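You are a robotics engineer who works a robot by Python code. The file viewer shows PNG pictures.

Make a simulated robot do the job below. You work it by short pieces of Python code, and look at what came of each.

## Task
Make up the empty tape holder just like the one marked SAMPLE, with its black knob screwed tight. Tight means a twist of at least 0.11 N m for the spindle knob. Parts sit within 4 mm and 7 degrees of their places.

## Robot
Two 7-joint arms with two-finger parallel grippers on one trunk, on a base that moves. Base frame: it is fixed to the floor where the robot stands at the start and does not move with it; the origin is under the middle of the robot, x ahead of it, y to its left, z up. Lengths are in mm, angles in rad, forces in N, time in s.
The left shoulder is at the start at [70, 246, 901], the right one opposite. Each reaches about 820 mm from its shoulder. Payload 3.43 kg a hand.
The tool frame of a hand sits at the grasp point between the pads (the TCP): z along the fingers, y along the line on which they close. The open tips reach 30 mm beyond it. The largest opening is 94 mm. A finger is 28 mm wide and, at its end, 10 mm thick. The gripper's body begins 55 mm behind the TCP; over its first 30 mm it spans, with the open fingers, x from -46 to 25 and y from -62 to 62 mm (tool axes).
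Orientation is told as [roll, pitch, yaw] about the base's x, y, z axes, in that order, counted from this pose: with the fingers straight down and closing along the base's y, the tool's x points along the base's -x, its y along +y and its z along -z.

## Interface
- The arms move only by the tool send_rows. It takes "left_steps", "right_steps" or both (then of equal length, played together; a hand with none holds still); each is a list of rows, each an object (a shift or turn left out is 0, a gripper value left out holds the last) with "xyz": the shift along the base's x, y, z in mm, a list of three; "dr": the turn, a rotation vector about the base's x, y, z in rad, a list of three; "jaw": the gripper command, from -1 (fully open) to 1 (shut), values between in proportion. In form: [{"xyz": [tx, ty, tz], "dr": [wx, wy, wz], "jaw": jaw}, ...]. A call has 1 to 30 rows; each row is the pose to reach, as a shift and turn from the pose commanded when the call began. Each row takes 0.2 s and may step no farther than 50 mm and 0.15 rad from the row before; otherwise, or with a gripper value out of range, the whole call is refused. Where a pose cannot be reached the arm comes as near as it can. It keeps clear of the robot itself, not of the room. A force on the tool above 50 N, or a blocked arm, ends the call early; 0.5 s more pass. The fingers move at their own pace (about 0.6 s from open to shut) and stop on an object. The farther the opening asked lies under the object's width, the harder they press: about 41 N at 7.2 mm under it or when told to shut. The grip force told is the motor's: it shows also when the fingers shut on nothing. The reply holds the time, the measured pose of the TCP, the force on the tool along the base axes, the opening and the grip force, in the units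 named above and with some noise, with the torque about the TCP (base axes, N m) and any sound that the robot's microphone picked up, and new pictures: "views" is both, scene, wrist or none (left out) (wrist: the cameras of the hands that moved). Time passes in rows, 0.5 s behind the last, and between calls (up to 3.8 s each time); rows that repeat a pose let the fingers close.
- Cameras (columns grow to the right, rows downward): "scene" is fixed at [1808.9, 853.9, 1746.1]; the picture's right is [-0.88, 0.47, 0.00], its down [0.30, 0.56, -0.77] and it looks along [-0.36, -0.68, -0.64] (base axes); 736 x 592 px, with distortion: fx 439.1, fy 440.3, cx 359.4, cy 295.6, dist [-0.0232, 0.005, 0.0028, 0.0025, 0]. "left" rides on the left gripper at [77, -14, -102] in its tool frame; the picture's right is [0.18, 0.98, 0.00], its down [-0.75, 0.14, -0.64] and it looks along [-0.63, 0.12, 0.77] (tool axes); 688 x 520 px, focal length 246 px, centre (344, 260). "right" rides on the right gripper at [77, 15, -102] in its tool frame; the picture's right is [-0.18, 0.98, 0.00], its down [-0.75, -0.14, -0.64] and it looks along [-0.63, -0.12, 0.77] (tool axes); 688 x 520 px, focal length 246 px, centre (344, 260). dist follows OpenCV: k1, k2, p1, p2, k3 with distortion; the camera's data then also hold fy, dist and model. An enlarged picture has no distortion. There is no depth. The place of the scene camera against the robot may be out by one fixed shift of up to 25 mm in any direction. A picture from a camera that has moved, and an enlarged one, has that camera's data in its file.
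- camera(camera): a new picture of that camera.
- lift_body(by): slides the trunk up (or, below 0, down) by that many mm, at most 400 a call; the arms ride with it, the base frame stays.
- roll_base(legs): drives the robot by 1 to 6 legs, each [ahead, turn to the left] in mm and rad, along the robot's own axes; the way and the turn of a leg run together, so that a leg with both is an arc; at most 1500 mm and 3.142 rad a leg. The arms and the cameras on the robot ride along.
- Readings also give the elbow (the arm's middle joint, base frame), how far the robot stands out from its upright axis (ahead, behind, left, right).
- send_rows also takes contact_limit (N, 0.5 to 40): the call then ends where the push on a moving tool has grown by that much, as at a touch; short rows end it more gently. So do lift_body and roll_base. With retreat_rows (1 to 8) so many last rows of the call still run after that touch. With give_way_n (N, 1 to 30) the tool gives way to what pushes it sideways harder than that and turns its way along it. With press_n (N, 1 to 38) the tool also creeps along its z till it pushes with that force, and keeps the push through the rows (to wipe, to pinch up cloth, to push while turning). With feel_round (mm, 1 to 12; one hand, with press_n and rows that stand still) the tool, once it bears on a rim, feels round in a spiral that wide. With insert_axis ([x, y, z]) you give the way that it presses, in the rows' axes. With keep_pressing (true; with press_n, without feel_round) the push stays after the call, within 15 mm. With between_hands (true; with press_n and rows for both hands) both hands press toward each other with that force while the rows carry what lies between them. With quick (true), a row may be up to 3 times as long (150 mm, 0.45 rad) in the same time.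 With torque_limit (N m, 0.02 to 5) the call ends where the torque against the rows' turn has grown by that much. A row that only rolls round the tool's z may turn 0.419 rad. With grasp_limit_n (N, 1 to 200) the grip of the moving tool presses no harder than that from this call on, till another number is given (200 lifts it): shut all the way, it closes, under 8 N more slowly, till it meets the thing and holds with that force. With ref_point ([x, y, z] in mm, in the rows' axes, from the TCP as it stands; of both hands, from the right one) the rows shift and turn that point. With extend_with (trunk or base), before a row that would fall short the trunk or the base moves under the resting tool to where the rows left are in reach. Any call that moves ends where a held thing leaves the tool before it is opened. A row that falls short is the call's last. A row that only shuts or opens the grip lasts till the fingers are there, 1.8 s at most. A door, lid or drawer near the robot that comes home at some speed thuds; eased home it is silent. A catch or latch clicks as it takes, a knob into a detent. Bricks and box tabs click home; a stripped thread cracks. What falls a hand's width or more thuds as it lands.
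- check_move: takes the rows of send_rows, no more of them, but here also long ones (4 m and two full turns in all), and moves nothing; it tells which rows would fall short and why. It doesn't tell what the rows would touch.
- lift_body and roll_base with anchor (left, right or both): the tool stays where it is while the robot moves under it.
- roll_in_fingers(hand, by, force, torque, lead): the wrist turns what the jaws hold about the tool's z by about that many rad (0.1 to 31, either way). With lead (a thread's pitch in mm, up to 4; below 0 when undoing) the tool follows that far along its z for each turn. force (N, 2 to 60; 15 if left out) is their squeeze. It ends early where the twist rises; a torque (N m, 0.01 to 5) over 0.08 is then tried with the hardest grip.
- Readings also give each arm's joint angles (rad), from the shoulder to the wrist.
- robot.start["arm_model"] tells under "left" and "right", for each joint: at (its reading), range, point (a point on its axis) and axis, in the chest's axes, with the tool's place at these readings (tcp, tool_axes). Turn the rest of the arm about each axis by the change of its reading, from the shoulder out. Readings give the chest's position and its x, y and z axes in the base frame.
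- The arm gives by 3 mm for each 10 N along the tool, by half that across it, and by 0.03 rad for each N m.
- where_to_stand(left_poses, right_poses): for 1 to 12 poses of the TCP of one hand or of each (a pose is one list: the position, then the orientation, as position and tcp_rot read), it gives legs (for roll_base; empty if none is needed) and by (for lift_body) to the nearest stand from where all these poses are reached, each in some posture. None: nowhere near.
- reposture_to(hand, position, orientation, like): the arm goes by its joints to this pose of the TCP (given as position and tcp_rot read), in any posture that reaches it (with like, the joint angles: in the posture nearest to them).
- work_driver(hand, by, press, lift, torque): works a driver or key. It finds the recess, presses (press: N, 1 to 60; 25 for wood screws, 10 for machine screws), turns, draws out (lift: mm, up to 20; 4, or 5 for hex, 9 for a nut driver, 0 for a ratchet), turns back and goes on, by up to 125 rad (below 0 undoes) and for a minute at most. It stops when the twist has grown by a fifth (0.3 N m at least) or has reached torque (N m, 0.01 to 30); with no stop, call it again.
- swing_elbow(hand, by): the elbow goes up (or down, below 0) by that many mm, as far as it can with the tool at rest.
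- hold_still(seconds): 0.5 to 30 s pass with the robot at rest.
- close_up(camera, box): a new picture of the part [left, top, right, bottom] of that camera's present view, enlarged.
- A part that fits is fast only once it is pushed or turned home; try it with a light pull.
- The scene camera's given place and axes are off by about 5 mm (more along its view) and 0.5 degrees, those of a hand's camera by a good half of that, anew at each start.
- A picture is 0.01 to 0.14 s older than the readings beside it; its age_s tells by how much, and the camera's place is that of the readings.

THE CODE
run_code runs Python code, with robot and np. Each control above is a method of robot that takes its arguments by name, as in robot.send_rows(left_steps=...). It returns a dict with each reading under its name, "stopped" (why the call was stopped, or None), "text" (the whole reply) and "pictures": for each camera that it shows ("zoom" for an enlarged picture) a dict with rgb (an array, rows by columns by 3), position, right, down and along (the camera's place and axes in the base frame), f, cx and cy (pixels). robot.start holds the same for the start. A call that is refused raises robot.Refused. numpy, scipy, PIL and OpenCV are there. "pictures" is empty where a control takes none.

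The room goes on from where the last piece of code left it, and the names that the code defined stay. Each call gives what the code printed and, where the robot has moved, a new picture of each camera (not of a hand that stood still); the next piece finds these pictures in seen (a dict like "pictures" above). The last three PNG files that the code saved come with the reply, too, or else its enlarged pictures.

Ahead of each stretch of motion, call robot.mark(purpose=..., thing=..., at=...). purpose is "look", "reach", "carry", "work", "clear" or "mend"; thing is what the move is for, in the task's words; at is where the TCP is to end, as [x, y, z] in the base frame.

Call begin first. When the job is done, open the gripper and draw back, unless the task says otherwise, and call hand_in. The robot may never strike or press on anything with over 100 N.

Request:
begin()

```text
The code runs in /workdir/runs/start0.
clock: 0.0
left_position: [530.2, 251.7, 1110.3]
left_tcp_rot: [0.0, 0.001, -0.001]
left_wrist_force: [-0.1, 0.2, -0.1]
left_ft_torque: [0.02, 0.04, 0.0]
left_finger_gap: 94.1
left_grasp_force: 0.1
left_joint angles: [2.641, 0.068, 0.154, 0.672, 0.927, -2.609, 1.117]
left_elbow: [235.0, 261.9, 1140.5]
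right_position: [534.9, -241.1, 1110.7]
right_tcp_rot: [0.001, 0.002, 0.001]
right_wrist_force: [-0.1, -0.1, -0.3]
right_ft_torque: [0.01, -0.04, 0.0]
right_finger_gap: 94.1
right_grasp_force: 0.0
right_joint angles: [2.608, 0.073, 0.234, 0.627, 0.915, -2.656, 1.194]
right_elbow: [240.3, -261.2, 1136.9]
trunk travel left (down, up): [-481.0, 359.0]
robot x, y, heading: [-0.8, 0.7, 0.003]
stands out: [591.0, 272.0, 315.0, 318.0]
chest position: [0.0, 1.4, 901.2]
chest axes: [[1.0, 0.0, -0.0002], [0.0, 1.0, 0.0], [0.0002, 0.0, 1.0]]
at 0 s; pictures: scene, right, left
```

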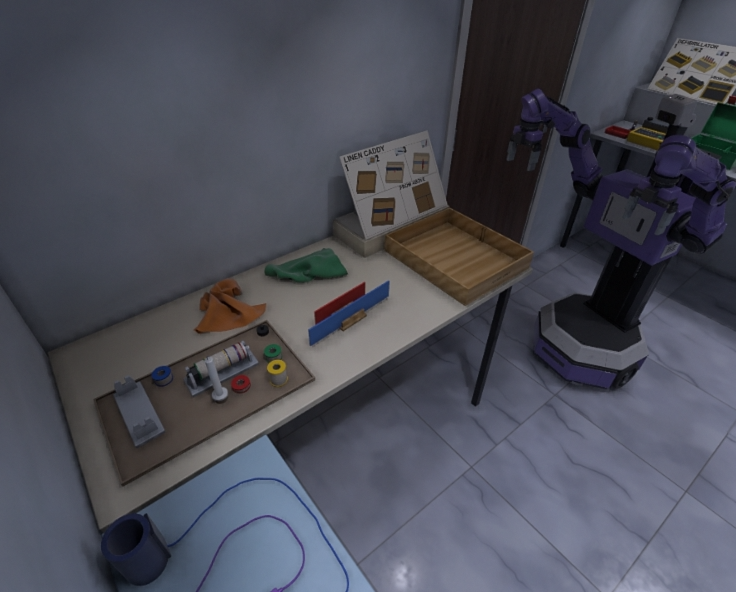

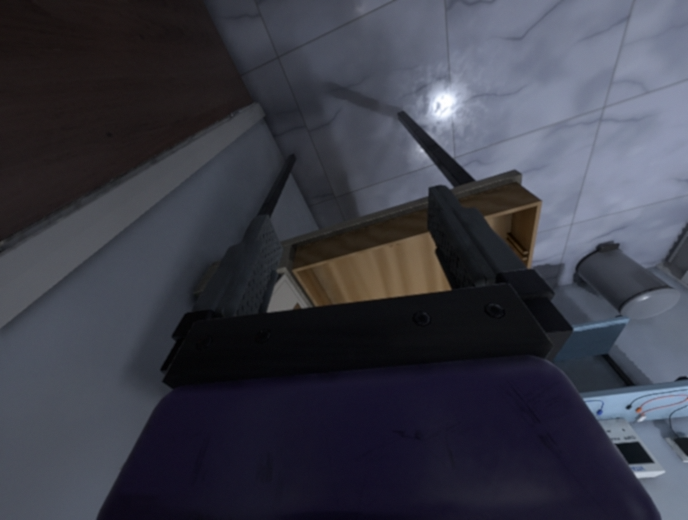

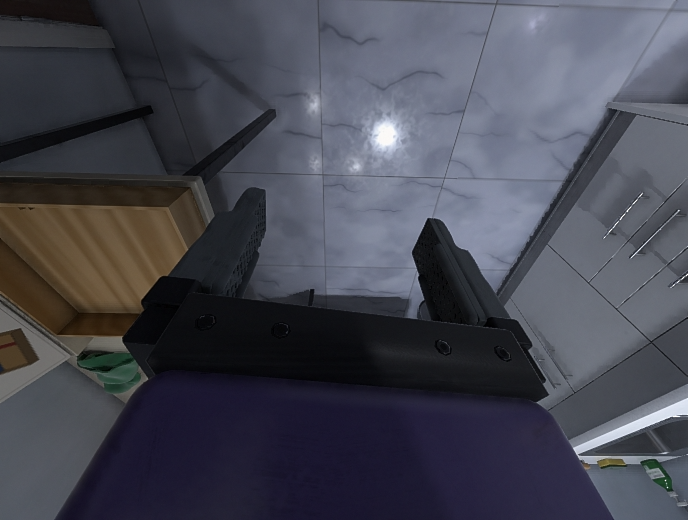

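```python
from PIL import Image
import json
print(robot.start.keys())
r=robot.close_up(camera="scene", box=[85,310,325,490])
z=r['pictures']['zoom']; print({k:v for k,v in z.items() if k!='rgb'}, z['rgb'].shape)
Image.fromarray(z['rgb']).save('a.png')
r=robot.close_up(camera="scene", box=[175,315,305,415])
Image.fromarray(r['pictures']['zoom']['rgb']).save('b.png')
r=robot.close_up(camera="scene", box=[85,355,205,455])
Image.fromarray(r['pictures']['zoom']['rgb']).save('c.png')
print({k:v for k,v in robot.start['pictures']['scene'].items() if k!='rgb'})
print(robot.start['arm_model'])
```

```text
dict_keys(['stopped', 'text', 'clock', 'left_position', 'left_tcp_rot', 'left_wrist_force', 'left_ft_torque', 'left_finger_gap', 'left_grasp_force', 'left_joint angles', 'left_elbow', 'right_position', 'right_tcp_rot', 'right_wrist_force', 'right_ft_torque', 'right_finger_gap', 'right_grasp_force', 'right_joint angles', 'right_elbow', 'trunk travel left (down, up)', 'robot x, y, heading', 'stands out', 'chest position', 'chest axes', 'pictures', 'arm_model'])
{'position': array([1808.9,  853.9, 1746.1]), 'right': array([-0.8824,  0.4705,  0.    ]), 'down': array([ 0.3007,  0.5638, -0.7692]), 'along': array([-0.3619, -0.6787, -0.639 ]), 'f': 1323.3, 'cx': 839.7, 'cy': -21.5, 'age_s': 0.05} (589, 736, 3)
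{'position': array([1808.9,  853.9, 1746.1]), 'right': array([-0.8824,  0.4705,  0.    ]), 'down': array([ 0.3007,  0.5638, -0.7692]), 'along': array([-0.3619, -0.6787, -0.639 ]), 'f': 439.1, 'cx': 359.4, 'cy': 295.6, 'fy': 440.3, 'dist': array([-0.0232,  0.005 ,  0.0028,  0.0025,  0.    ]), 'model': 'radial', 'age_s': 0.05}
{'left': {'at': [2.64138, 0.06772, 0.15307, 0.6716, 0.92712, -2.60857, 1.11631], 'range': [[-1.15192, 2.96706], [-0.40143, 2.56563], [-2.56563, 2.56563], [0.03491, 2.51327], [-2.86234, 2.86234], [-2.86234, 2.86234], [-3.00197, 3.00197]], 'point': [[69.9, 177.1, 0.1], [69.9, 246.3, 0.1], [111.4, 252.2, 76.1], [234.2, 261.3, 239.8], [321.0, 261.7, 309.2], [529.6, 252.2, 399.3], [529.6, 252.2, 344.3]], 'axis': [[0.0, -1.0, 0.0], [-0.8776, 0.0, 0.4794], [-0.4783, -0.0676, -0.8756], [0.1017, 0.9861, -0.1317], [-0.9172, 0.0417, -0.3962], [-0.7784, -0.38, 0.4997], [-0.0006, 0.0, 1.0]], 'slides': [False, False, False, False, False, False, False], 'tcp': [529.7, 252.2, 209.3], 'tool_axes': [[-1.0, 0.0002, -0.0006], [0.0002, 1.0, 0.0], [0.0006, 0.0, -1.0]]}, 'right': {'at': [2.60735, 0.07365, 0.23353, 0.62588, 0.91385, -2.65674, 1.19398], 'range': [[-1.15192, 2.96706], [-0.40143, 2.56563], [-2.56563, 2.56563], [0.03491, 2.51327], [-2.86234, 2.86234], [-2.86234, 2.86234], [-3.00197, 3.00197]], 'point': [[69.9, -177.1, 0.1], [69.9, -246.3, 0.1], [114.0, -252.7, 74.6], [242.0, -260.7, 234.4], [327.5, -259.5, 305.1], [533.8, -242.3, 399.3], [533.9, -242.2, 344.3]], 'axis': [[0.0, -1.0, 0.0], [0.8607, 0.0, -0.5091], [0.5077, -0.0735, 0.8584], [-0.1627, 0.9702, 0.1793], [0.9071, 0.0756, 0.4141], [0.8059, -0.3176, -0.4996], [0.0009, 0.0005, -1.0]], 'slides': [False, False, False, False, False, False, False], 'tcp': [534.0, -242.2, 209.3], 'tool_axes': [[-1.0, -0.001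, -0.0009], [-0.001, 1.0, 0.0005], [0.0009, 0.0005, -1.0]]}}
at 0 s; pictures: a.png, b.png, c.png
```

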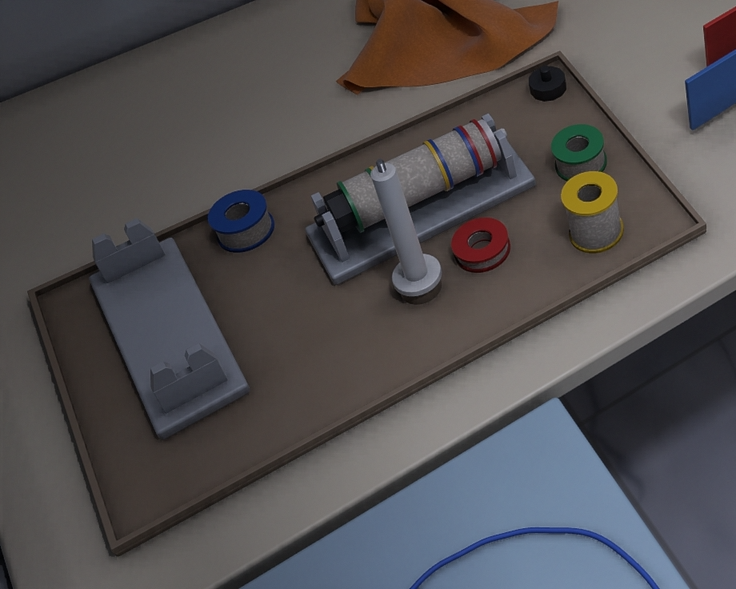

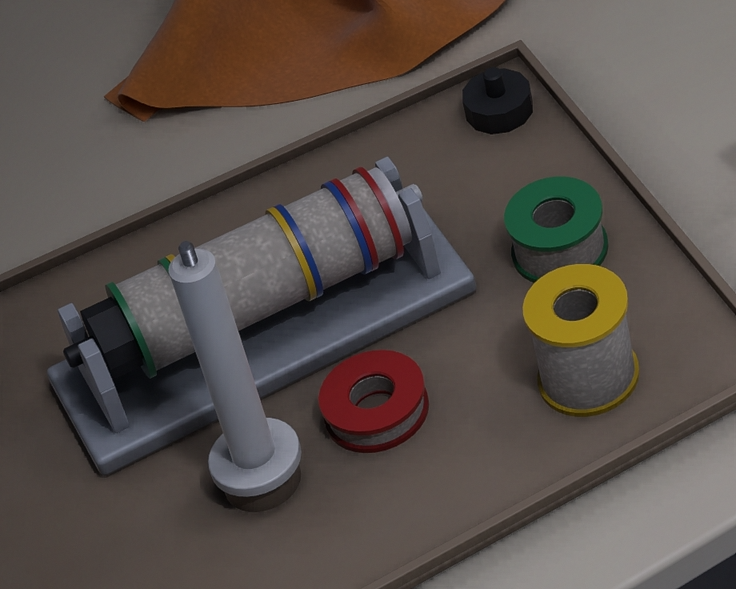

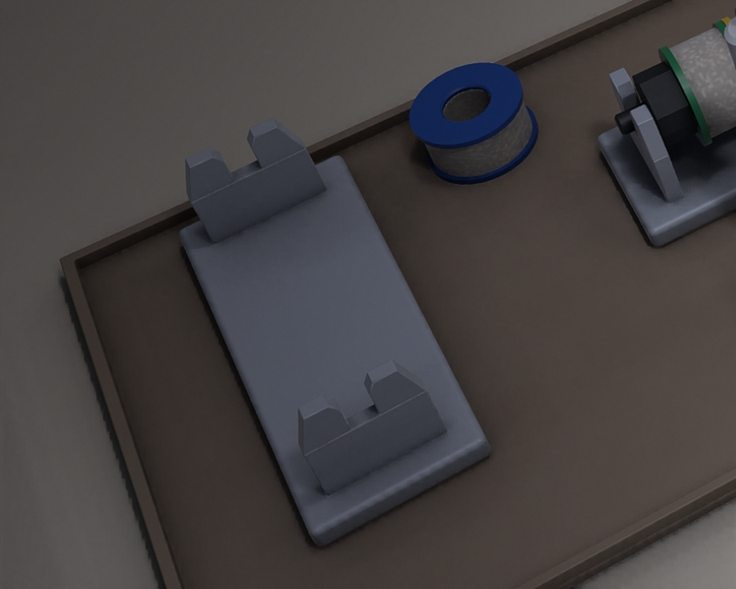

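```python
def cu(cam,box,name):
    r=robot.close_up(camera=cam, box=box)
    z=r['pictures']['zoom']; Image.fromarray(z['rgb']).save(name); return z
S=robot.start['pictures']['scene']
Image.fromarray(S['rgb']).resize((1472,1184),Image.LANCZOS).save('a.png')
z1=cu('scene',[60,380,460,592],'b.png')
z2=cu('scene',[175,335,265,408],'c.png')
```

```text
at 0 s; pictures: a.png, b.png, c.png
```

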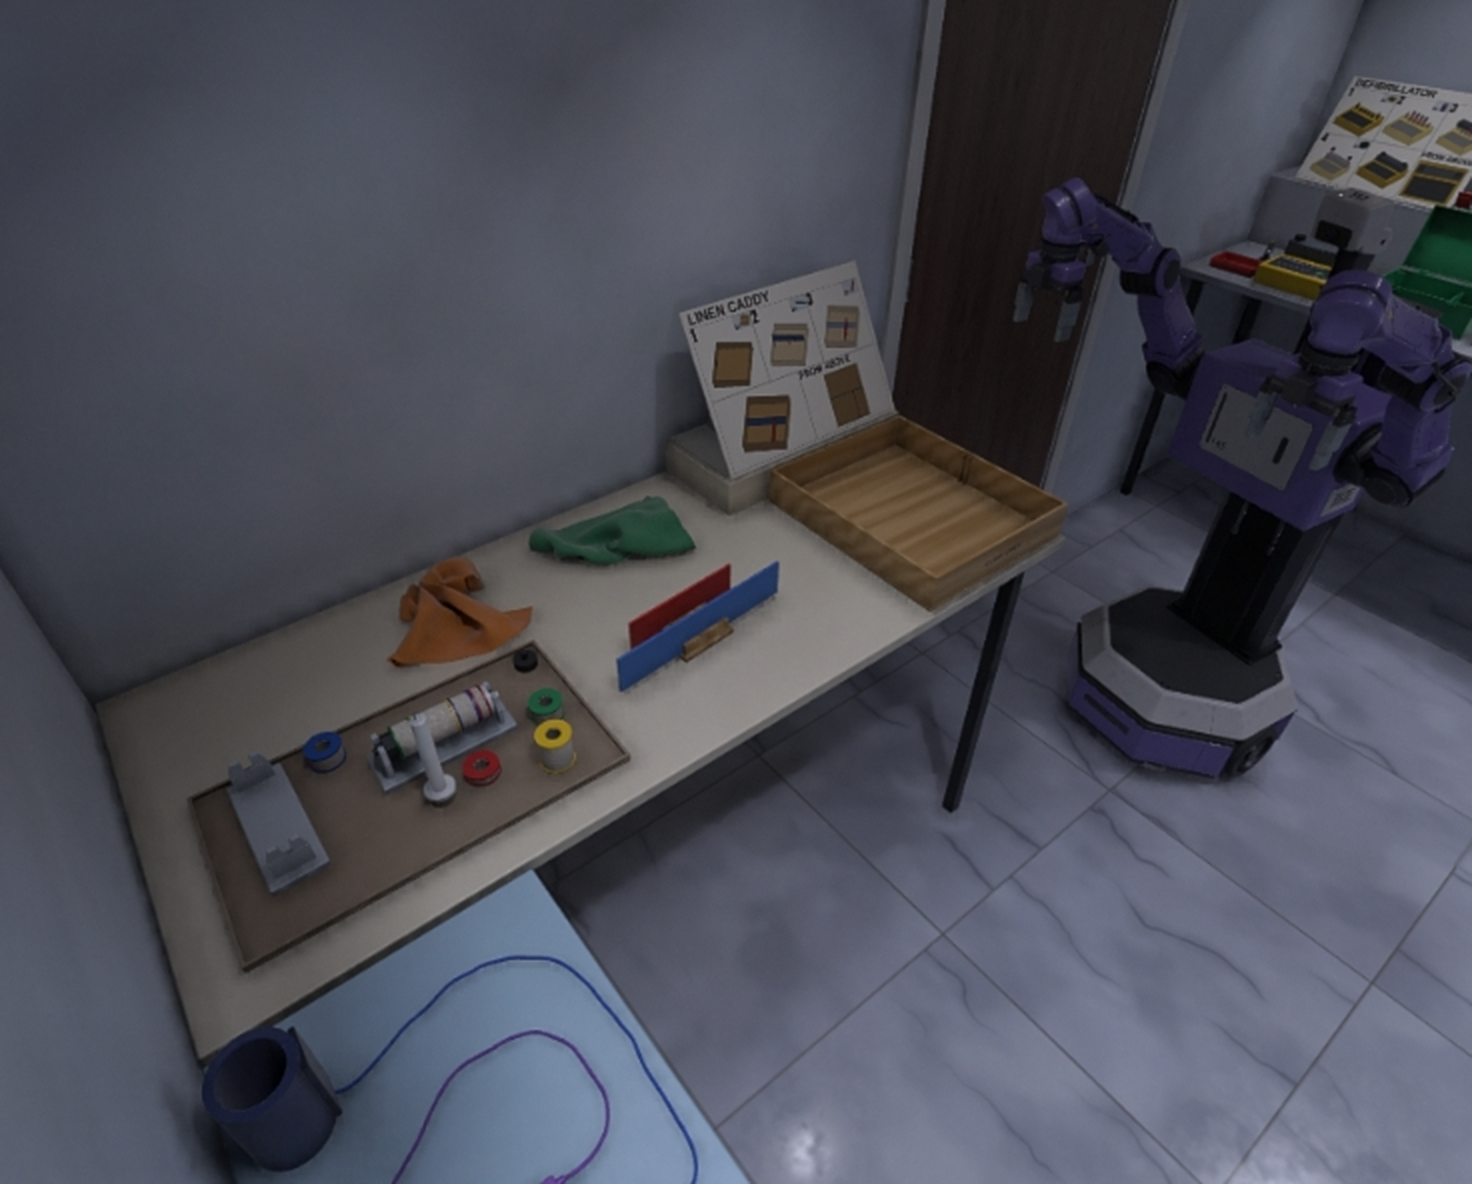

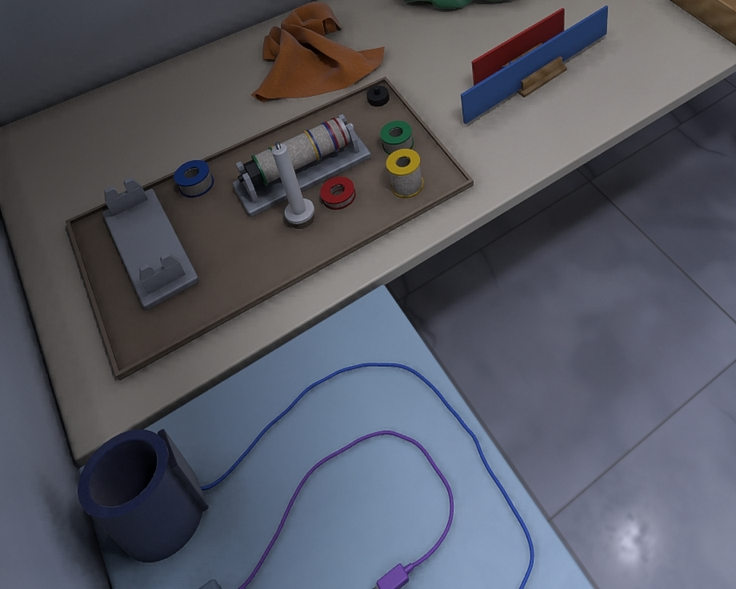

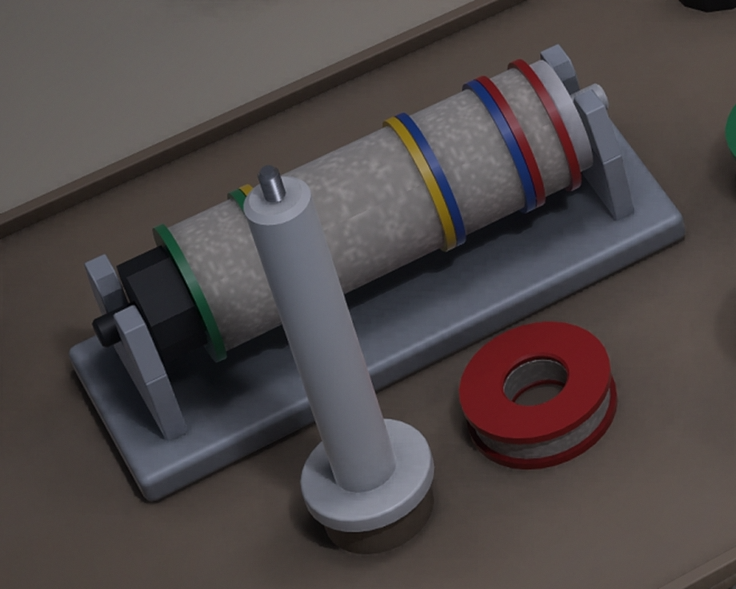

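```python
import cv2
def ray(P,u,v):
    fx=P['f']; fy=P.get('fy',fx)
    if 'dist' in P and P['dist'] is not None:
        K=np.array([[fx,0,P['cx']],[0,fy,P['cy']],[0,0,1.]])
        x,y=cv2.undistortPoints(np.array([[[u,v]]],float),K,np.array(P['dist'],float))[0,0]
    else:
        x=(u-P['cx'])/fx; y=(v-P['cy'])/fy
    d=x*np.array(P['right'])+y*np.array(P['down'])+np.array(P['along'])
    return np.array(P['position'],float), d/np.linalg.norm(d)
def onz(P,u,v,z):
    o,d=ray(P,u,v); return o+d*(z-o[2])/d[2]
def proj(P,X):
    X=np.atleast_2d(np.array(X,float))-np.array(P['position'])
    c=np.stack([X@np.array(P['right']),X@np.array(P['down']),X@np.array(P['along'])],1)
    fx=P['f']; fy=P.get('fy',fx)
    if 'dist' in P and P['dist'] is not None:
        K=np.array([[fx,0,P['cx']],[0,fy,P['cy']],[0,0,1.]])
        return cv2.projectPoints(c,np.zeros(3),np.zeros(3),K,np.array(P['dist'],float))[0][:,0].squeeze()
    return np.stack([P['cx']+fx*c[:,0]/c[:,2],P['cy']+fy*c[:,1]/c[:,2]],1).squeeze()
def tri(obs):
    A=np.zeros((3,3));b=np.zeros(3)
    rs=[ray(*o) for o in obs]
    for o,d in rs:
        M=np.eye(3)-np.outer(d,d);A+=M;b+=M@o
    X=np.linalg.solve(A,b)
    return X,[float(np.linalg.norm((np.eye(3)-np.outer(d,d))@(X-o))) for o,d in rs]
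np.set_printoptions(precision=1,suppress=True)
print('leg foot',onz(S,475.5,404,0))
for z in (650,700,750,800,850):
    print(z,'legtop',onz(S,506,292,z),'corner',onz(S,532,269,z),onz(S,100,530,z),onz(S,48,353,z),'blue',onz(S,266,435,z),onz(S,374,591,z))
R0=robot.start['pictures']['right'];L0=robot.start['pictures']['left']
print(tri([(S,475.5,404),(R0,401,114),(L0,272,113)]))
print('box corner',tri([(S,533,252.5),(R0,541,202)]))
print('table corner',tri([(S,532,269),(R0,520,174),(L0,200,180)]))
```

```text
leg foot [710.3 -22.8   0. ]
650 legtop [666.7 -58.4 650. ] corner [ 462.3 -123.5  650. ] [2151.9  168.6  650. ] [2273.1 -545.3  650. ] blue [1712.   108.4  650. ] [1630.9  585.   650. ]
700 legtop [718.8 -16.8 700. ] corner [523.7 -78.9 700. ] [2136.2  199.8  700. ] [2251.9 -481.5  700. ] blue [1716.4  142.4  700. ] [1639.   597.3  700. ]
750 legtop [770.9  24.9 750. ] corner [585.2 -34.3 750. ] [2120.6  231.1  750. ] [2230.7 -417.7  750. ] blue [1720.8  176.4  750. ] [1647.1  609.5  750. ]
800 legtop [823.   66.5 800. ] corner [646.6  10.3 800. ] [2104.9  262.4  800. ] [2209.6 -353.8  800. ] blue [1725.2  210.4  800. ] [1655.2  621.8  800. ]
850 legtop [875.1 108.1 850. ] corner [708.   54.9 850. ] [2089.3  293.6  850. ] [2188.4 -290.   850. ] blue [1729.7  244.4  850. ] [1663.4  634.1  850. ]
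(array([701.1, -26.2,  -8.4]), [3.6504075168886523, 6.321479295754057, 4.376714517638715])
box corner (array([672.1,  18.4, 884.8]), [4.508773245171398, 4.508773245171556])
table corner (array([658.5,  26.6, 810.1]), [6.615394999735208, 2.5223842710274225, 4.857521968830807])
at 0 s; pictures: none, as the robot has not moved
```

```python
for n,(u,v) in dict(tray1=(190,800),tray2=(533,645),tray3=(628,757),tray4=(245,968),spindle=(441,798),red=(483,773),yel=(559,760),green=(547,715),knob=(526,663),blue=(326,757),cr1=(226,793),cr2=(278,768),cr3=(329,863),cr4=(273,893),s1=(368,760),s2=(385,792),s3=(517,725)).items():
    print(n,onz(S,u/2,v/2,820))
Image.fromarray(R0['rgb']).resize((1376,1040),Image.LANCZOS).save('a.png')
Image.fromarray(L0['rgb']).resize((1376,1040),Image.LANCZOS).save('b.png')
z=cu('right',[520,200,688,480],'c.png')
```

```text
tray1 [2088.  -82.  820.]
tray2 [1597.8 -150.6  820. ]
tray3 [1556.2  119.8  820. ]
tray4 [2047.3  192.8  820. ]
spindle [1796.9   68.3  820. ]
red [1737.1   54.3  820. ]
yel [1640.2   81.   820. ]
green [1627.2   -3.4  820. ]
knob [1620.  -117.8  820. ]
blue [1918.3  -72.3  820. ]
cr1 [2045.1  -71.9  820. ]
cr2 [1978.9  -83.2  820. ]
cr3 [1942.3   99.7  820. ]
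cr4 [2008.1  110.5  820. ]
s1 [1868.6  -40.1  820. ]
s2 [1859.3   24.5  820. ]
s3 [1670.7   -5.4  820. ]
at 0 s; pictures: a.png, b.png, c.png
```

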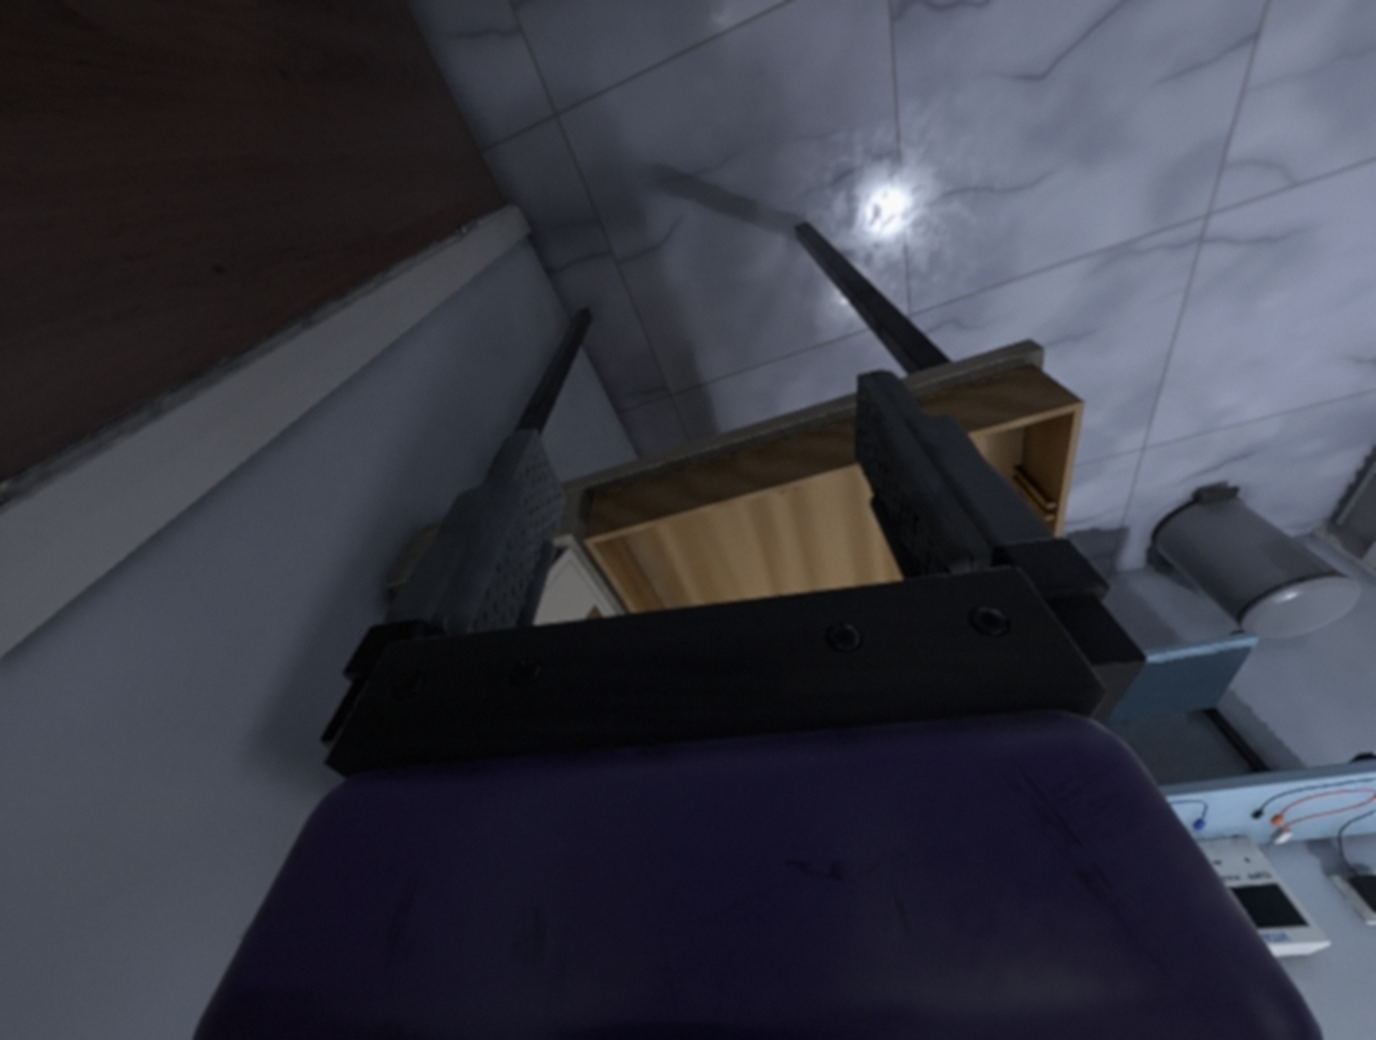

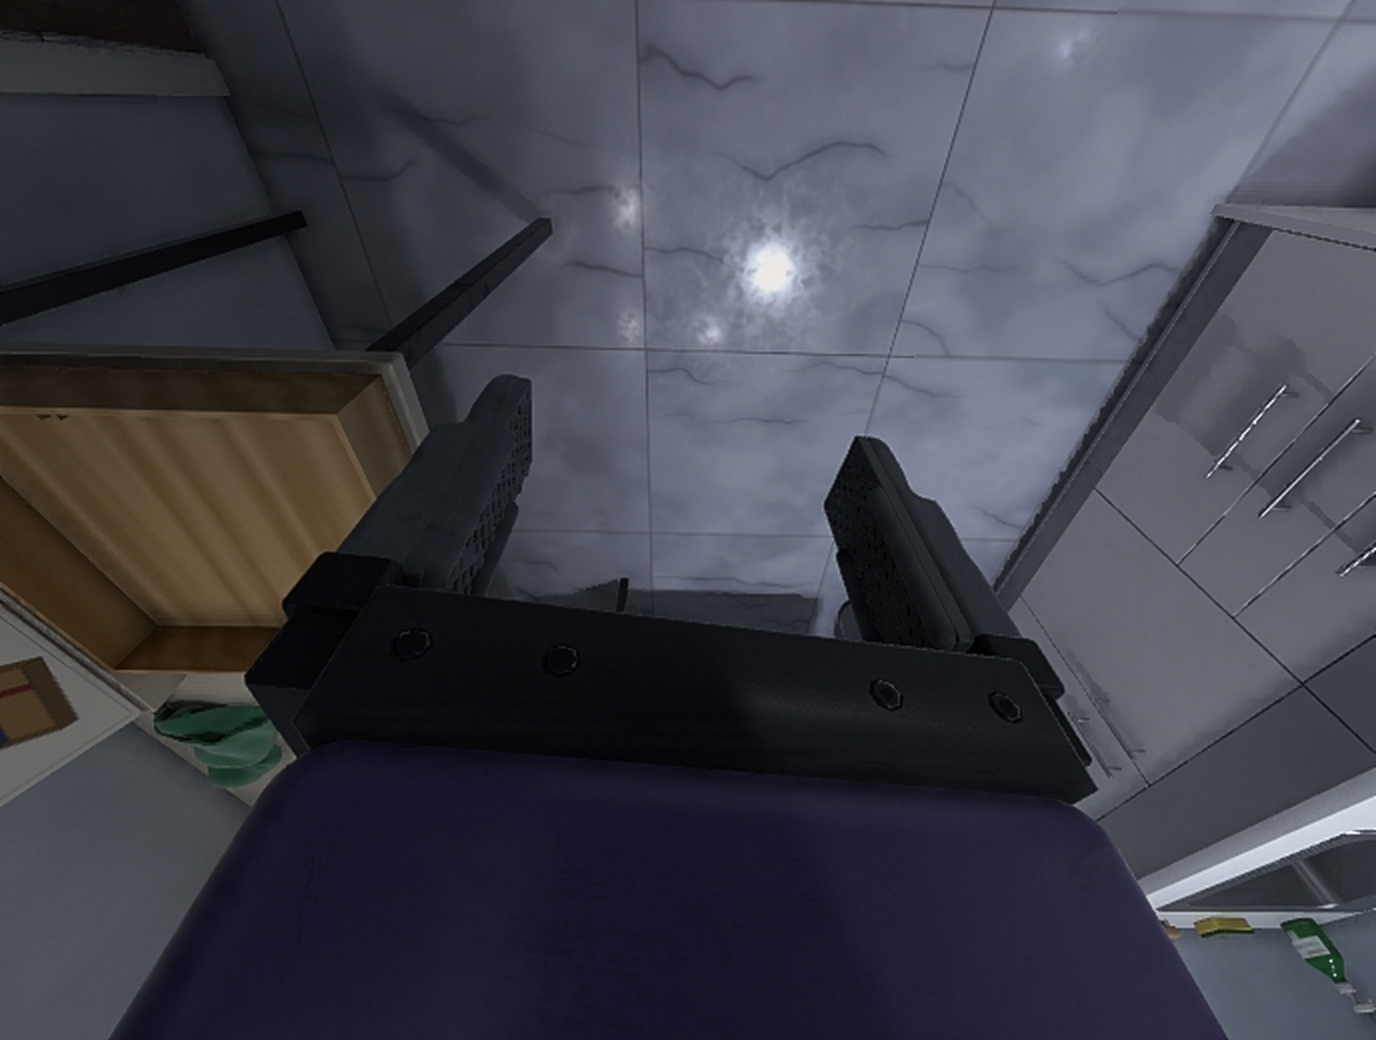

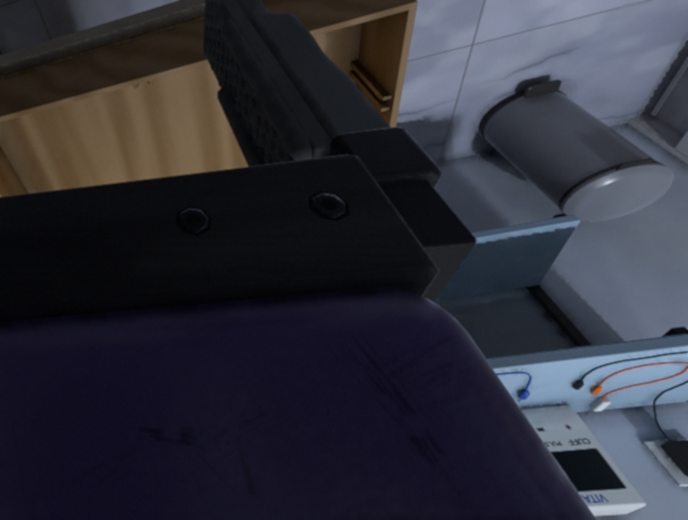

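```python
def plane(P,a,b):
    o,d1=ray(P,*a);_,d2=ray(P,*b);n=np.cross(d1,d2);n/=np.linalg.norm(n);return o,n
o,n=plane(R0,(583,396),(687,385))
for p in [(267,435),(374,591)]:
    o2,d=ray(S,*p); t=(o-o2)@n/(d@n); print('blue edge',o2+t*d)
print('cab',onz(L0,608,106,0),onz(L0,497,292,0))
print('bin',onz(R0,607,246,0),onz(R0,580,270,0))
print('leg',onz(L0,312,290,0))
print('tiles',onz(L0,319,0,0),onz(L0,326,290,0))
print('wall',onz(R0,265,118,0),onz(R0,318,227,0))
print('robot base', onz(S,535,350,20),onz(S,570,384,20),onz(S,612,389,20),onz(S,645,362,60))
```

```text
blue edge [1723.   211.   799.2]
blue edge [1656.3  623.3  806.3]
cab [ 412.7 1360.7    0. ] [1539.1 1559.8    0. ]
bin [1642.3 1196.8    0. ] [1830.2 1117.8    0. ]
leg [1763.4  251.7    0. ]
tiles [329.3 128.3   0. ] [1745.   349.8    0. ]
wall [ 604.5 -600.5    0. ] [1183.1 -513.1    0. ]
robot base [ 214.5 -136.6   20. ] [230.7 114.5  20. ] [ 72.1 234.2  20. ] [-185.6  213.1   60. ]
at 0 s; pictures: none, as the robot has not moved
```

```python
zh=cu('scene',[485,80,605,180],'a.png')
zh2=cu('scene',[610,130,736,250],'b.png')
zk=cu('scene',[240,312,300,360],'c.png')
```

```text
at 0 s; pictures: a.png, b.png, c.png
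```

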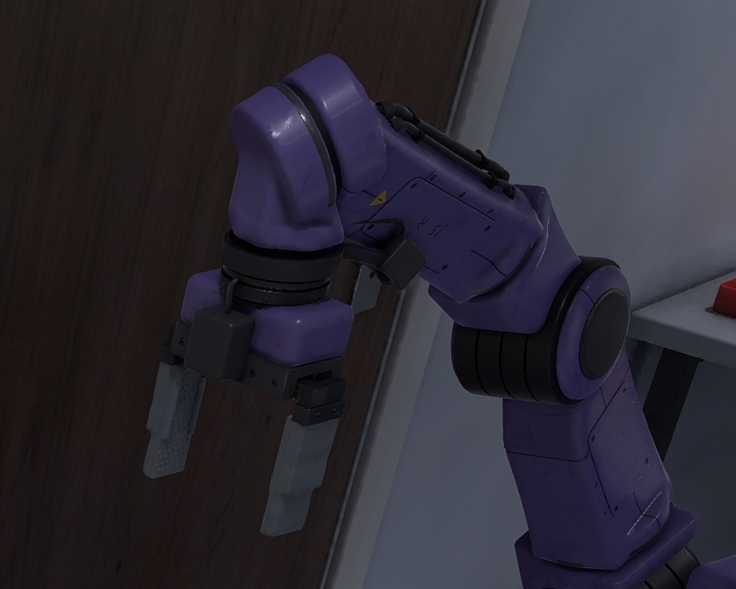

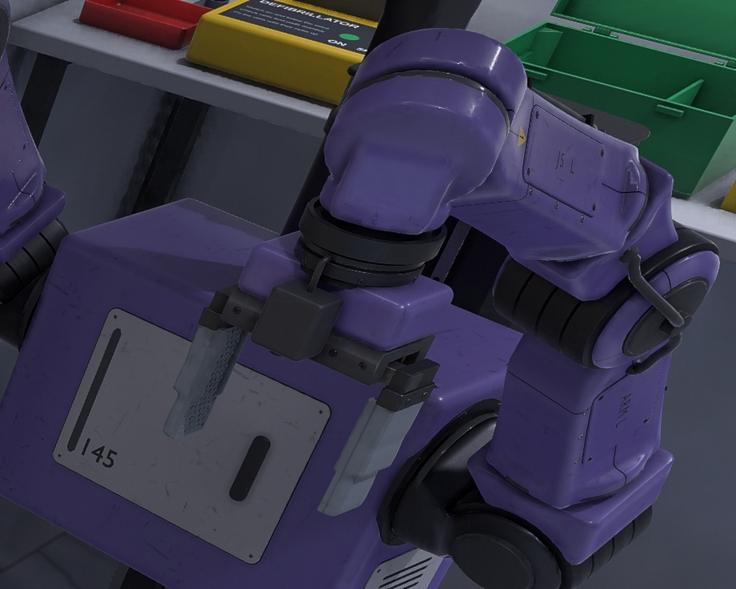

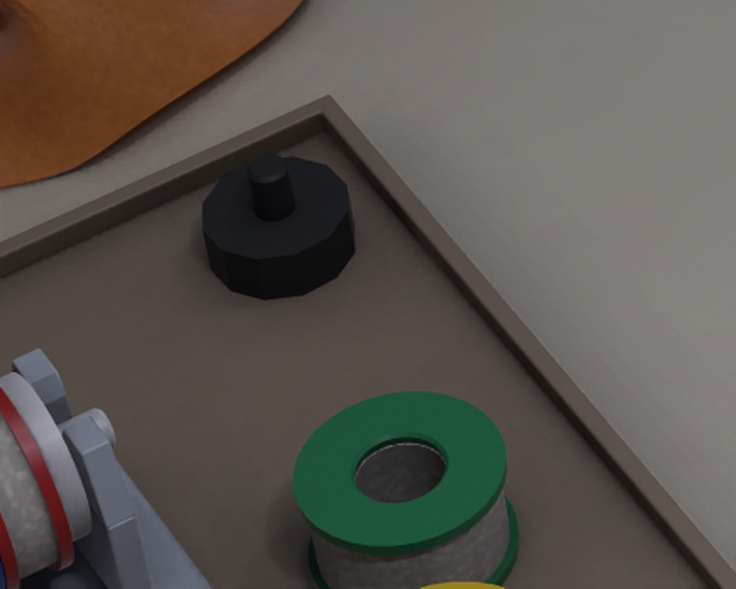

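```python
zA=cu('scene',[180,348,255,408],'a.png')
zB=cu('scene',[232,333,302,389],'b.png')
zC=cu('scene',[92,372,192,452],'c.png')
for z in (zA,zB,zC,zk): print(z['f'],z['cx'],z['cy'])
```

```text
4254.4 1750.6 -503.9
4586.7 1336.1 -387.7
3148.5 1943.7 -543.1
5353.3 1460.7 -197.2
at 0 s; pictures: a.png, b.png, c.png
```

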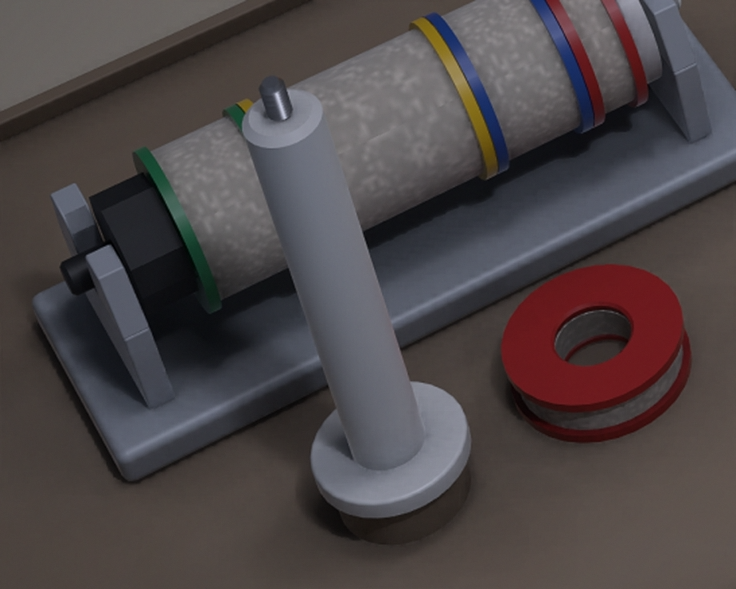

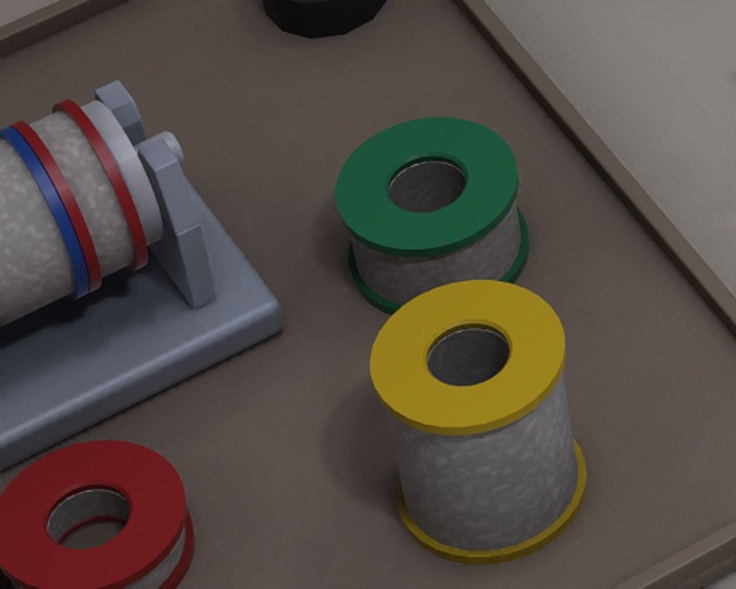

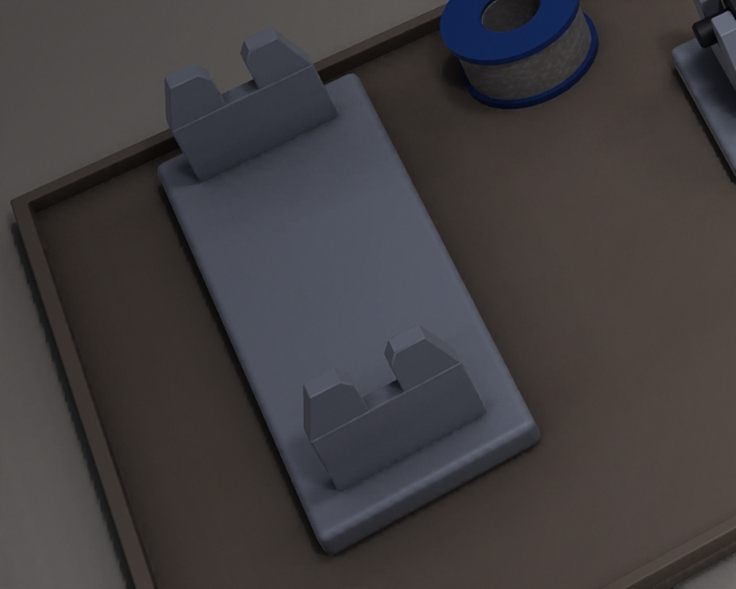

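```python
from scipy.optimize import least_squares
from scipy.ndimage import map_coordinates, gaussian_filter
def circ(c,r,axis=(0,0,1),n=72,a0=0,a1=2*np.pi):
    a=np.array(axis,float);a/=np.linalg.norm(a)
    e1=np.array([1.,0,0]) if abs(a[0])<0.9 else np.array([0,1.,0])
    e1=e1-a*(a@e1);e1/=np.linalg.norm(e1);e2=np.cross(a,e1)
    t=np.linspace(a0,a1,n)
    return np.array(c,float)+r*(np.outer(np.cos(t),e1)+np.outer(np.sin(t),e2))
def fitc(P,pts,z):
    X=np.array([onz(P,u,v,z)[:2] for u,v in pts])
    f=least_squares(lambda p:np.linalg.norm(X-p[:2],axis=1)-p[2],[*X.mean(0),20],loss='soft_l1',f_scale=0.3)
    return f.x, float(np.abs(f.fun).max())
def draw(P,curves,name,gain=1.0,sc=1):
    im=np.clip(P['rgb'].astype(float)*gain,0,255).astype(np.uint8).copy()
    if sc!=1: im=cv2.resize(im,None,fx=sc,fy=sc,interpolation=cv2.INTER_CUBIC)
    for C in curves:
        q=(np.atleast_2d(proj(P,C))+0.5)*sc-0.5
        cv2.polylines(im,[np.round(q*16).astype(np.int32)],False,(0,255,255),1,cv2.LINE_AA,4)
    Image.fromarray(im).save(name)
ZT=820
print('red top',fitc(zA,[(502,352),(530,295),(612,264),(683,315),(650,380),(575,404),(520,385)],ZT+17))
print('red bot',fitc(zA,[(520,414),(580,443),(640,430),(680,395),(692,358)],ZT))
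print('red hole',fitc(zA,[(554,341),(600,304),(634,326),(587,365)],ZT+17))
print('green top',fitc(zB,[(336,196),(370,137),(440,117),(518,170),(480,232),(415,249),(355,228)],ZT+30))
print('green bot',fitc(zB,[(349,265),(365,297),(390,312),(520,270),(528,242)],ZT))
print('yel top',fitc(zB,[(370,365),(405,302),(480,280),(565,340),(530,405),(450,428),(390,403)],ZT+55))
print('yel bot',fitc(zB,[(399,505),(425,548),(480,564),(550,541),(586,480)],ZT))
print('knob top',fitc(zk,[(202,221),(213,185),(327,160),(347,182),(351,208),(329,238),(297,255),(256,259),(221,247)],ZT+16))
print('knob bot',fitc(zk,[(211,266),(232,290),(267,299),(307,294),(339,276),(356,248)],ZT))
print('socket bot',fitc(zA,[(342,515),(360,535),(395,542),(440,528),(470,485)],ZT))
print('flange top',fitc(zA,[(311,455),(330,488),(380,504),(435,488),(470,432),(455,397),(415,381),(325,415)],ZT+24))
for h in (140,150,160,170):
    print(h,'top',fitc(zA,[(243,130),(255,146),(280,148),(312,135),(322,112)],ZT+h), onz(zA,272,84,ZT+h))
```

```text
red top (array([1736.7,   53.6,   24. ]), 0.36282633126794295)
red bot (array([1737.,   53.,   24.]), 0.12735253346973607)
red hole (array([1736.7,   54.1,   10.5]), 0.08171624234164909)
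green top (array([1626.2,   -2.4,   24. ]), 0.5520877012560774)
green bot (array([1625.9,   -5.4,   24. ]), 0.025626569027089374)
yel top (array([1641.8,   81.4,   24.1]), 0.6906604524458082)
yel bot (array([1641.5,   79.5,   23.8]), 0.10580579596263107)
knob top (array([1620.7, -112.8,   18.3]), 0.4932246285215207)
knob bot (array([1620.6, -114.7,   17.9]), 0.16222451099399748)
socket bot (array([1794.5,   67. ,   16.9]), 0.254162692355532)
flange top (array([1794.4,   70.1,   20.1]), 1.17736710257131)
140 top (array([1795. ,   61. ,    9.4]), 0.27237854963694197) [1794.5   47.7  960. ]
150 top (array([1795.1,   71.1,    9.3]), 0.2686466993650427) [1794.7   58.   970. ]
160 top (array([1795.3,   81.2,    9.2]), 0.264923773754564) [1794.8   68.3  980. ]
170 top (array([1795.5,   91.3,    9.1]), 0.26120957139852585) [1795.    78.5  990. ]
at 0 s; pictures: none, as the robot has not moved
```

```python
def cug(cam,box,name,g=0.6):
    z=robot.close_up(camera=cam, box=box)['pictures']['zoom']
    im=(255*(z['rgb']/255.)**g).astype(np.uint8); Image.fromarray(im).save(name); return z
zF=cug('scene',[203,382,238,410],'a.png')
zG=cug('scene',[178,358,213,398],'b.png')
zH=cug('scene',[228,335,263,368],'c.png')
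```

```text
at 0 s; pictures: a.png, b.png, c.png
```

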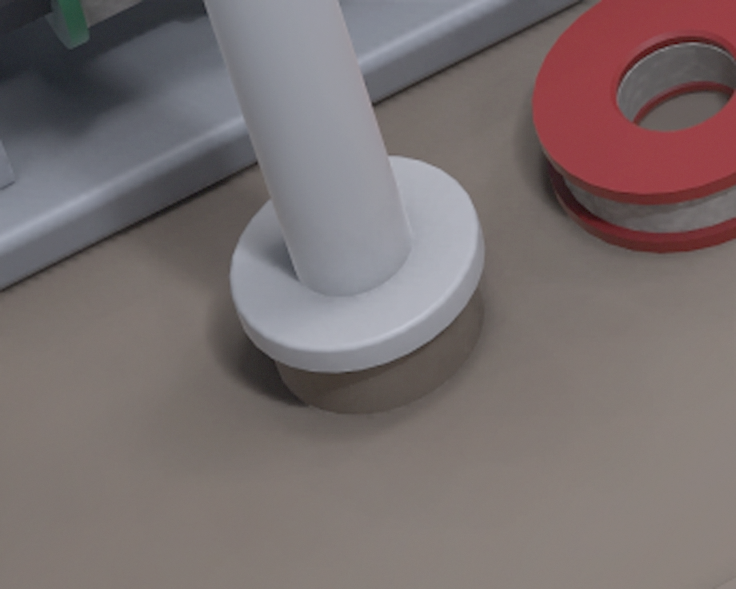

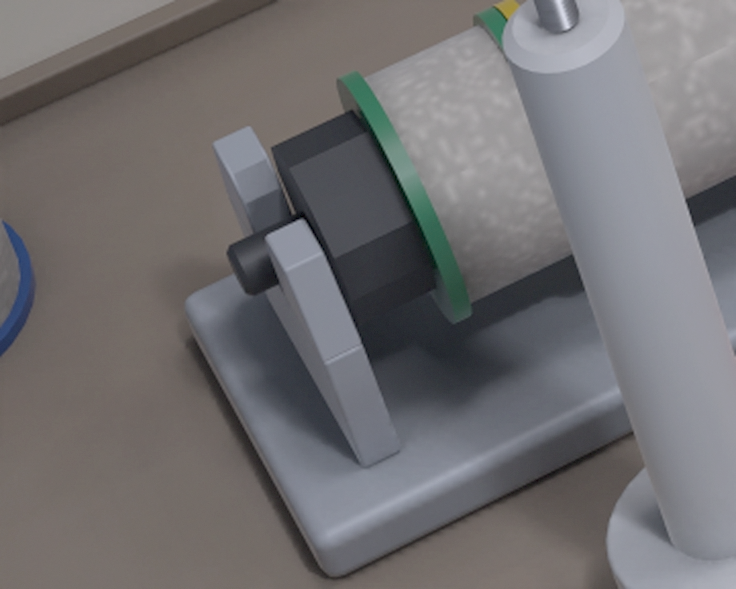

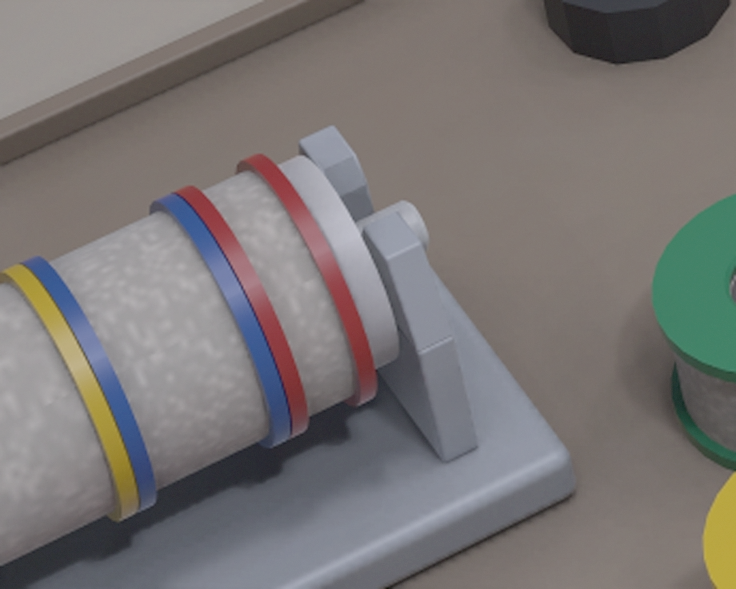

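```python
for n,p in dict(nl=(330,556),nr=(541,438)).items(): print(n,onz(zC,*p,ZT))
for h in (8,10):
  print('h',h)
  for n,p in dict(fl=(156,166),fr=(356,72),pnl=(336,489),pnr=(486,411),pfl=(198,179),pfr=(337,117)).items(): print(' ',n,onz(zC,*p,ZT+h))
for h in (30,32,34):
  print('sh',h,[onz(zC,*p,ZT+h)[:2] for p in [(311,443),(461,362),(173,130),(314,65),(367,410),(403,391),(226,105),(259,90)]])
for h in (46,48,50,52):
  print('top',h,[onz(zC,*p,ZT+h)[:2] for p in [(305,381),(333,369),(342,383),(313,396),(388,338),(415,326),(425,339),(398,352)]])
  print('top',h,[onz(zC,*p,ZT+h)[:2] for p in [(166,73),(192,64),(200,76),(173,87),(241,38),(268,28),(276,40),(249,51)]])
print('sample posts',[onz(zG,*p,ZT+8)[:2] for p in [(362,466),(400,449)]],[onz(zH,*p,ZT+8)[:2] for p in [(445,461),(477,447)]])
```

```text
nl [2008.2  116.1  820. ]
nr [1940.6  102.8  820. ]
h 8
  fl [2042.7  -71.7  828. ]
  fr [1973.9  -83.4  828. ]
  pnl [2001.8   97.6  828. ]
  pnr [1953.9   89.9  828. ]
  pfl [2029.9  -58.4  828. ]
  pfr [1982.6  -64.6  828. ]
h 10
  fl [2042.2  -69.7  830. ]
  fr [1973.5  -81.4  830. ]
  pnl [2001.4   99.2  830. ]
  pnr [1953.6   91.6  830. ]
  pfl [2029.5  -56.4  830. ]
  pfr [1982.3  -62.6  830. ]
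sh 30 [array([2002.3,   94.1]), array([1954.8,   84.8]), array([2030.5,  -63.8]), array([1982.9,  -71.5]), array([1984.7,   89.6]), array([1973.3,   87.5]), array([2012.8,  -66.9]), array([2001.7,  -68.6])]
sh 32 [array([2001.8,   95.8]), array([1954.5,   86.5]), array([2030. ,  -61.7]), array([1982.5,  -69.5]), array([1984.3,   91.3]), array([1972.9,   89.2]), array([2012.3,  -64.9]), array([2001.2,  -66.6])]
sh 34 [array([2001.4,   97.5]), array([1954.2,   88.3]), array([2029.5,  -59.7]), array([1982.1,  -67.4]), array([1983.9,   93. ]), array([1972.6,   90.9]), array([2011.9,  -62.8]), array([2000.8,  -64.5])]
top 46 [array([1997.8,   82.4]), array([1989.3,   81.8]), array([1987.4,   88.8]), array([1996.2,   89.5]), array([1971.9,   77.7]), array([1963.5,   77. ]), array([1961.3,   83.8]), array([1969.8,   84.9])]
top 46 [array([2026.5,  -75.8]), array([2018. ,  -75.9]), array([2016. ,  -68.7]), array([2024.8,  -67.9]), array([2001.4,  -80.4]), array([1992.3,  -80.8]), array([1990.4,  -73.6]), array([1999.5,  -72.7])]
top 48 [array([1997.4,   84.1]), array([1988.9,   83.6]), array([1986.9,   90.5]), array([1995.8,   91.3]), array([1971.6,   79.5]), array([1963.1,   78.8]), array([1961. ,   85.6]), array([1969.4,   86.7])]
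top 48 [array([2026. ,  -73.7]), array([2017.5,  -73.8]), array([2015.5,  -66.6]), array([2024.3,  -65.8]), array([2000.9,  -78.3]), array([1991.9,  -78.7]), array([1990. ,  -71.4]), array([1999. ,  -70.6])]
top 50 [array([1997. ,   85.9]), array([1988.5,   85.3]), array([1986.5,   92.3]), array([1995.3,   93. ]), array([1971.2,   81.2]), array([1962.8,   80.5]), array([1960.6,   87.3]), array([1969.1,   88.4])]
top 50 [array([2025.5,  -71.6]), array([2017. ,  -71.6]), array([2015. ,  -64.5]), array([2023.8,  -63.7]), array([2000.5,  -76.2]), array([1991.5,  -76.6]), array([1989.6,  -69.3]), array([1998.6,  -68.5])]
top 52 [array([1996.5,   87.6]), array([1988. ,   87.1]), array([1986.1,   94. ]), array([1994.9,   94.8]), array([1970.8,   83. ]), array([1962.4,   82.3]), array([1960.3,   89.1]), array([1968.7,   90.2])]
top 52 [array([2025. ,  -69.5]), array([2016.5,  -69.5]), array([2014.5,  -62.4]), array([2023.3,  -61.6]), array([2000.1,  -74.1]), array([1991.1,  -74.5]), array([1989.2,  -67.2]), array([1998.2,  -66.4])]
sample posts [array([1848.5,   14.2]), array([1841.7,   13.6])] [array([1691.5,   -8.9]), array([1685.4,   -9.5])]
at 0 s; pictures: none, as the robot has not moved
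```

```python
TH=0.16
U=np.array([np.cos(TH),np.sin(TH),0]);V=np.array([-np.sin(TH),np.cos(TH),0])
def uv(p): p=np.array(p,float); return np.array([p[:2]@U[:2],p[:2]@V[:2]])
print('inner bottom',onz(zk,329,133,ZT))
for h in (6,8,10): print(h,onz(zk,324,113,ZT+h),onz(zk,329,95,ZT+h),onz(zk,0,259,ZT+h),onz(zk,720,585,ZT+h))
zBl=cug('scene',[135,355,195,400],'c.png',0.8)
from scipy.spatial.transform import Rotation as Rot
R00=np.diag([-1.,1,-1])
def rpy2R(rpy): return Rot.from_euler('xyz',rpy).as_matrix()@R00
def R2rpy(R): return Rot.from_matrix(R@R00.T).as_euler('xyz')
def box(lo,hi,p,R):
    x0,y0,z0=lo;x1,y1,z1=hi
    c=np.array([[x0,y0,z0],[x1,y0,z0],[x1,y1,z0],[x0,y1,z0],[x0,y0,z0],[x0,y0,z1],[x1,y0,z1],[x1,y0,z0],[x1,y0,z1],[x1,y1,z1],[x1,y1,z0],[x1,y1,z1],[x0,y1,z1],[x0,y1,z0],[x0,y1,z1],[x0,y0,z1]],float)
    return p+c@R.T
st=robot.start
for h,Z,nm in (('right',zh,'a.png'),('left',zh2,'b.png')):
    p=np.array(st[h+'_position']);R=rpy2R(st[h+'_tcp_rot'])
    cam=st['pictures'][h]['position']
    draw(Z,[box((-14,47,-55),(14,57,30),p,R),box((-14,-57,-55),(14,-47,30),p,R),box((-46,-62,-85),(25,62,-55),p,R),circ(cam,3)],nm,1.8,2)
    P=st['pictures'][h]
    print(h,R.T@(cam-p),[np.round(R.T@P[k],3).tolist() for k in ('right','down','along')])
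```

```text
inner bottom [1597.3 -149.   820. ]
6 [1597.4 -150.1  826. ] [1594.1 -155.9  826. ] [1684.2 -137.4  826. ] [1569.1   44.   826. ]
8 [1597.9 -148.   828. ] [1594.6 -153.7  828. ] [1684.4 -135.2  828. ] [1569.6   45.7  828. ]
10 [1598.3 -145.8  830. ] [1595.1 -151.5  830. ] [1684.7 -133.   830. ] [1570.1   47.5  830. ]
right [  79.8   12.8 -100.2] [[-0.183, 0.983, -0.002], [-0.752, -0.141, -0.644], [-0.634, -0.117, 0.765]]
left [  77.9  -13.4 -101.2] [[0.185, 0.983, 0.0], [-0.753, 0.142, -0.642], [-0.631, 0.119, 0.767]]
at 0 s; pictures: c.png, a.png, b.png
```

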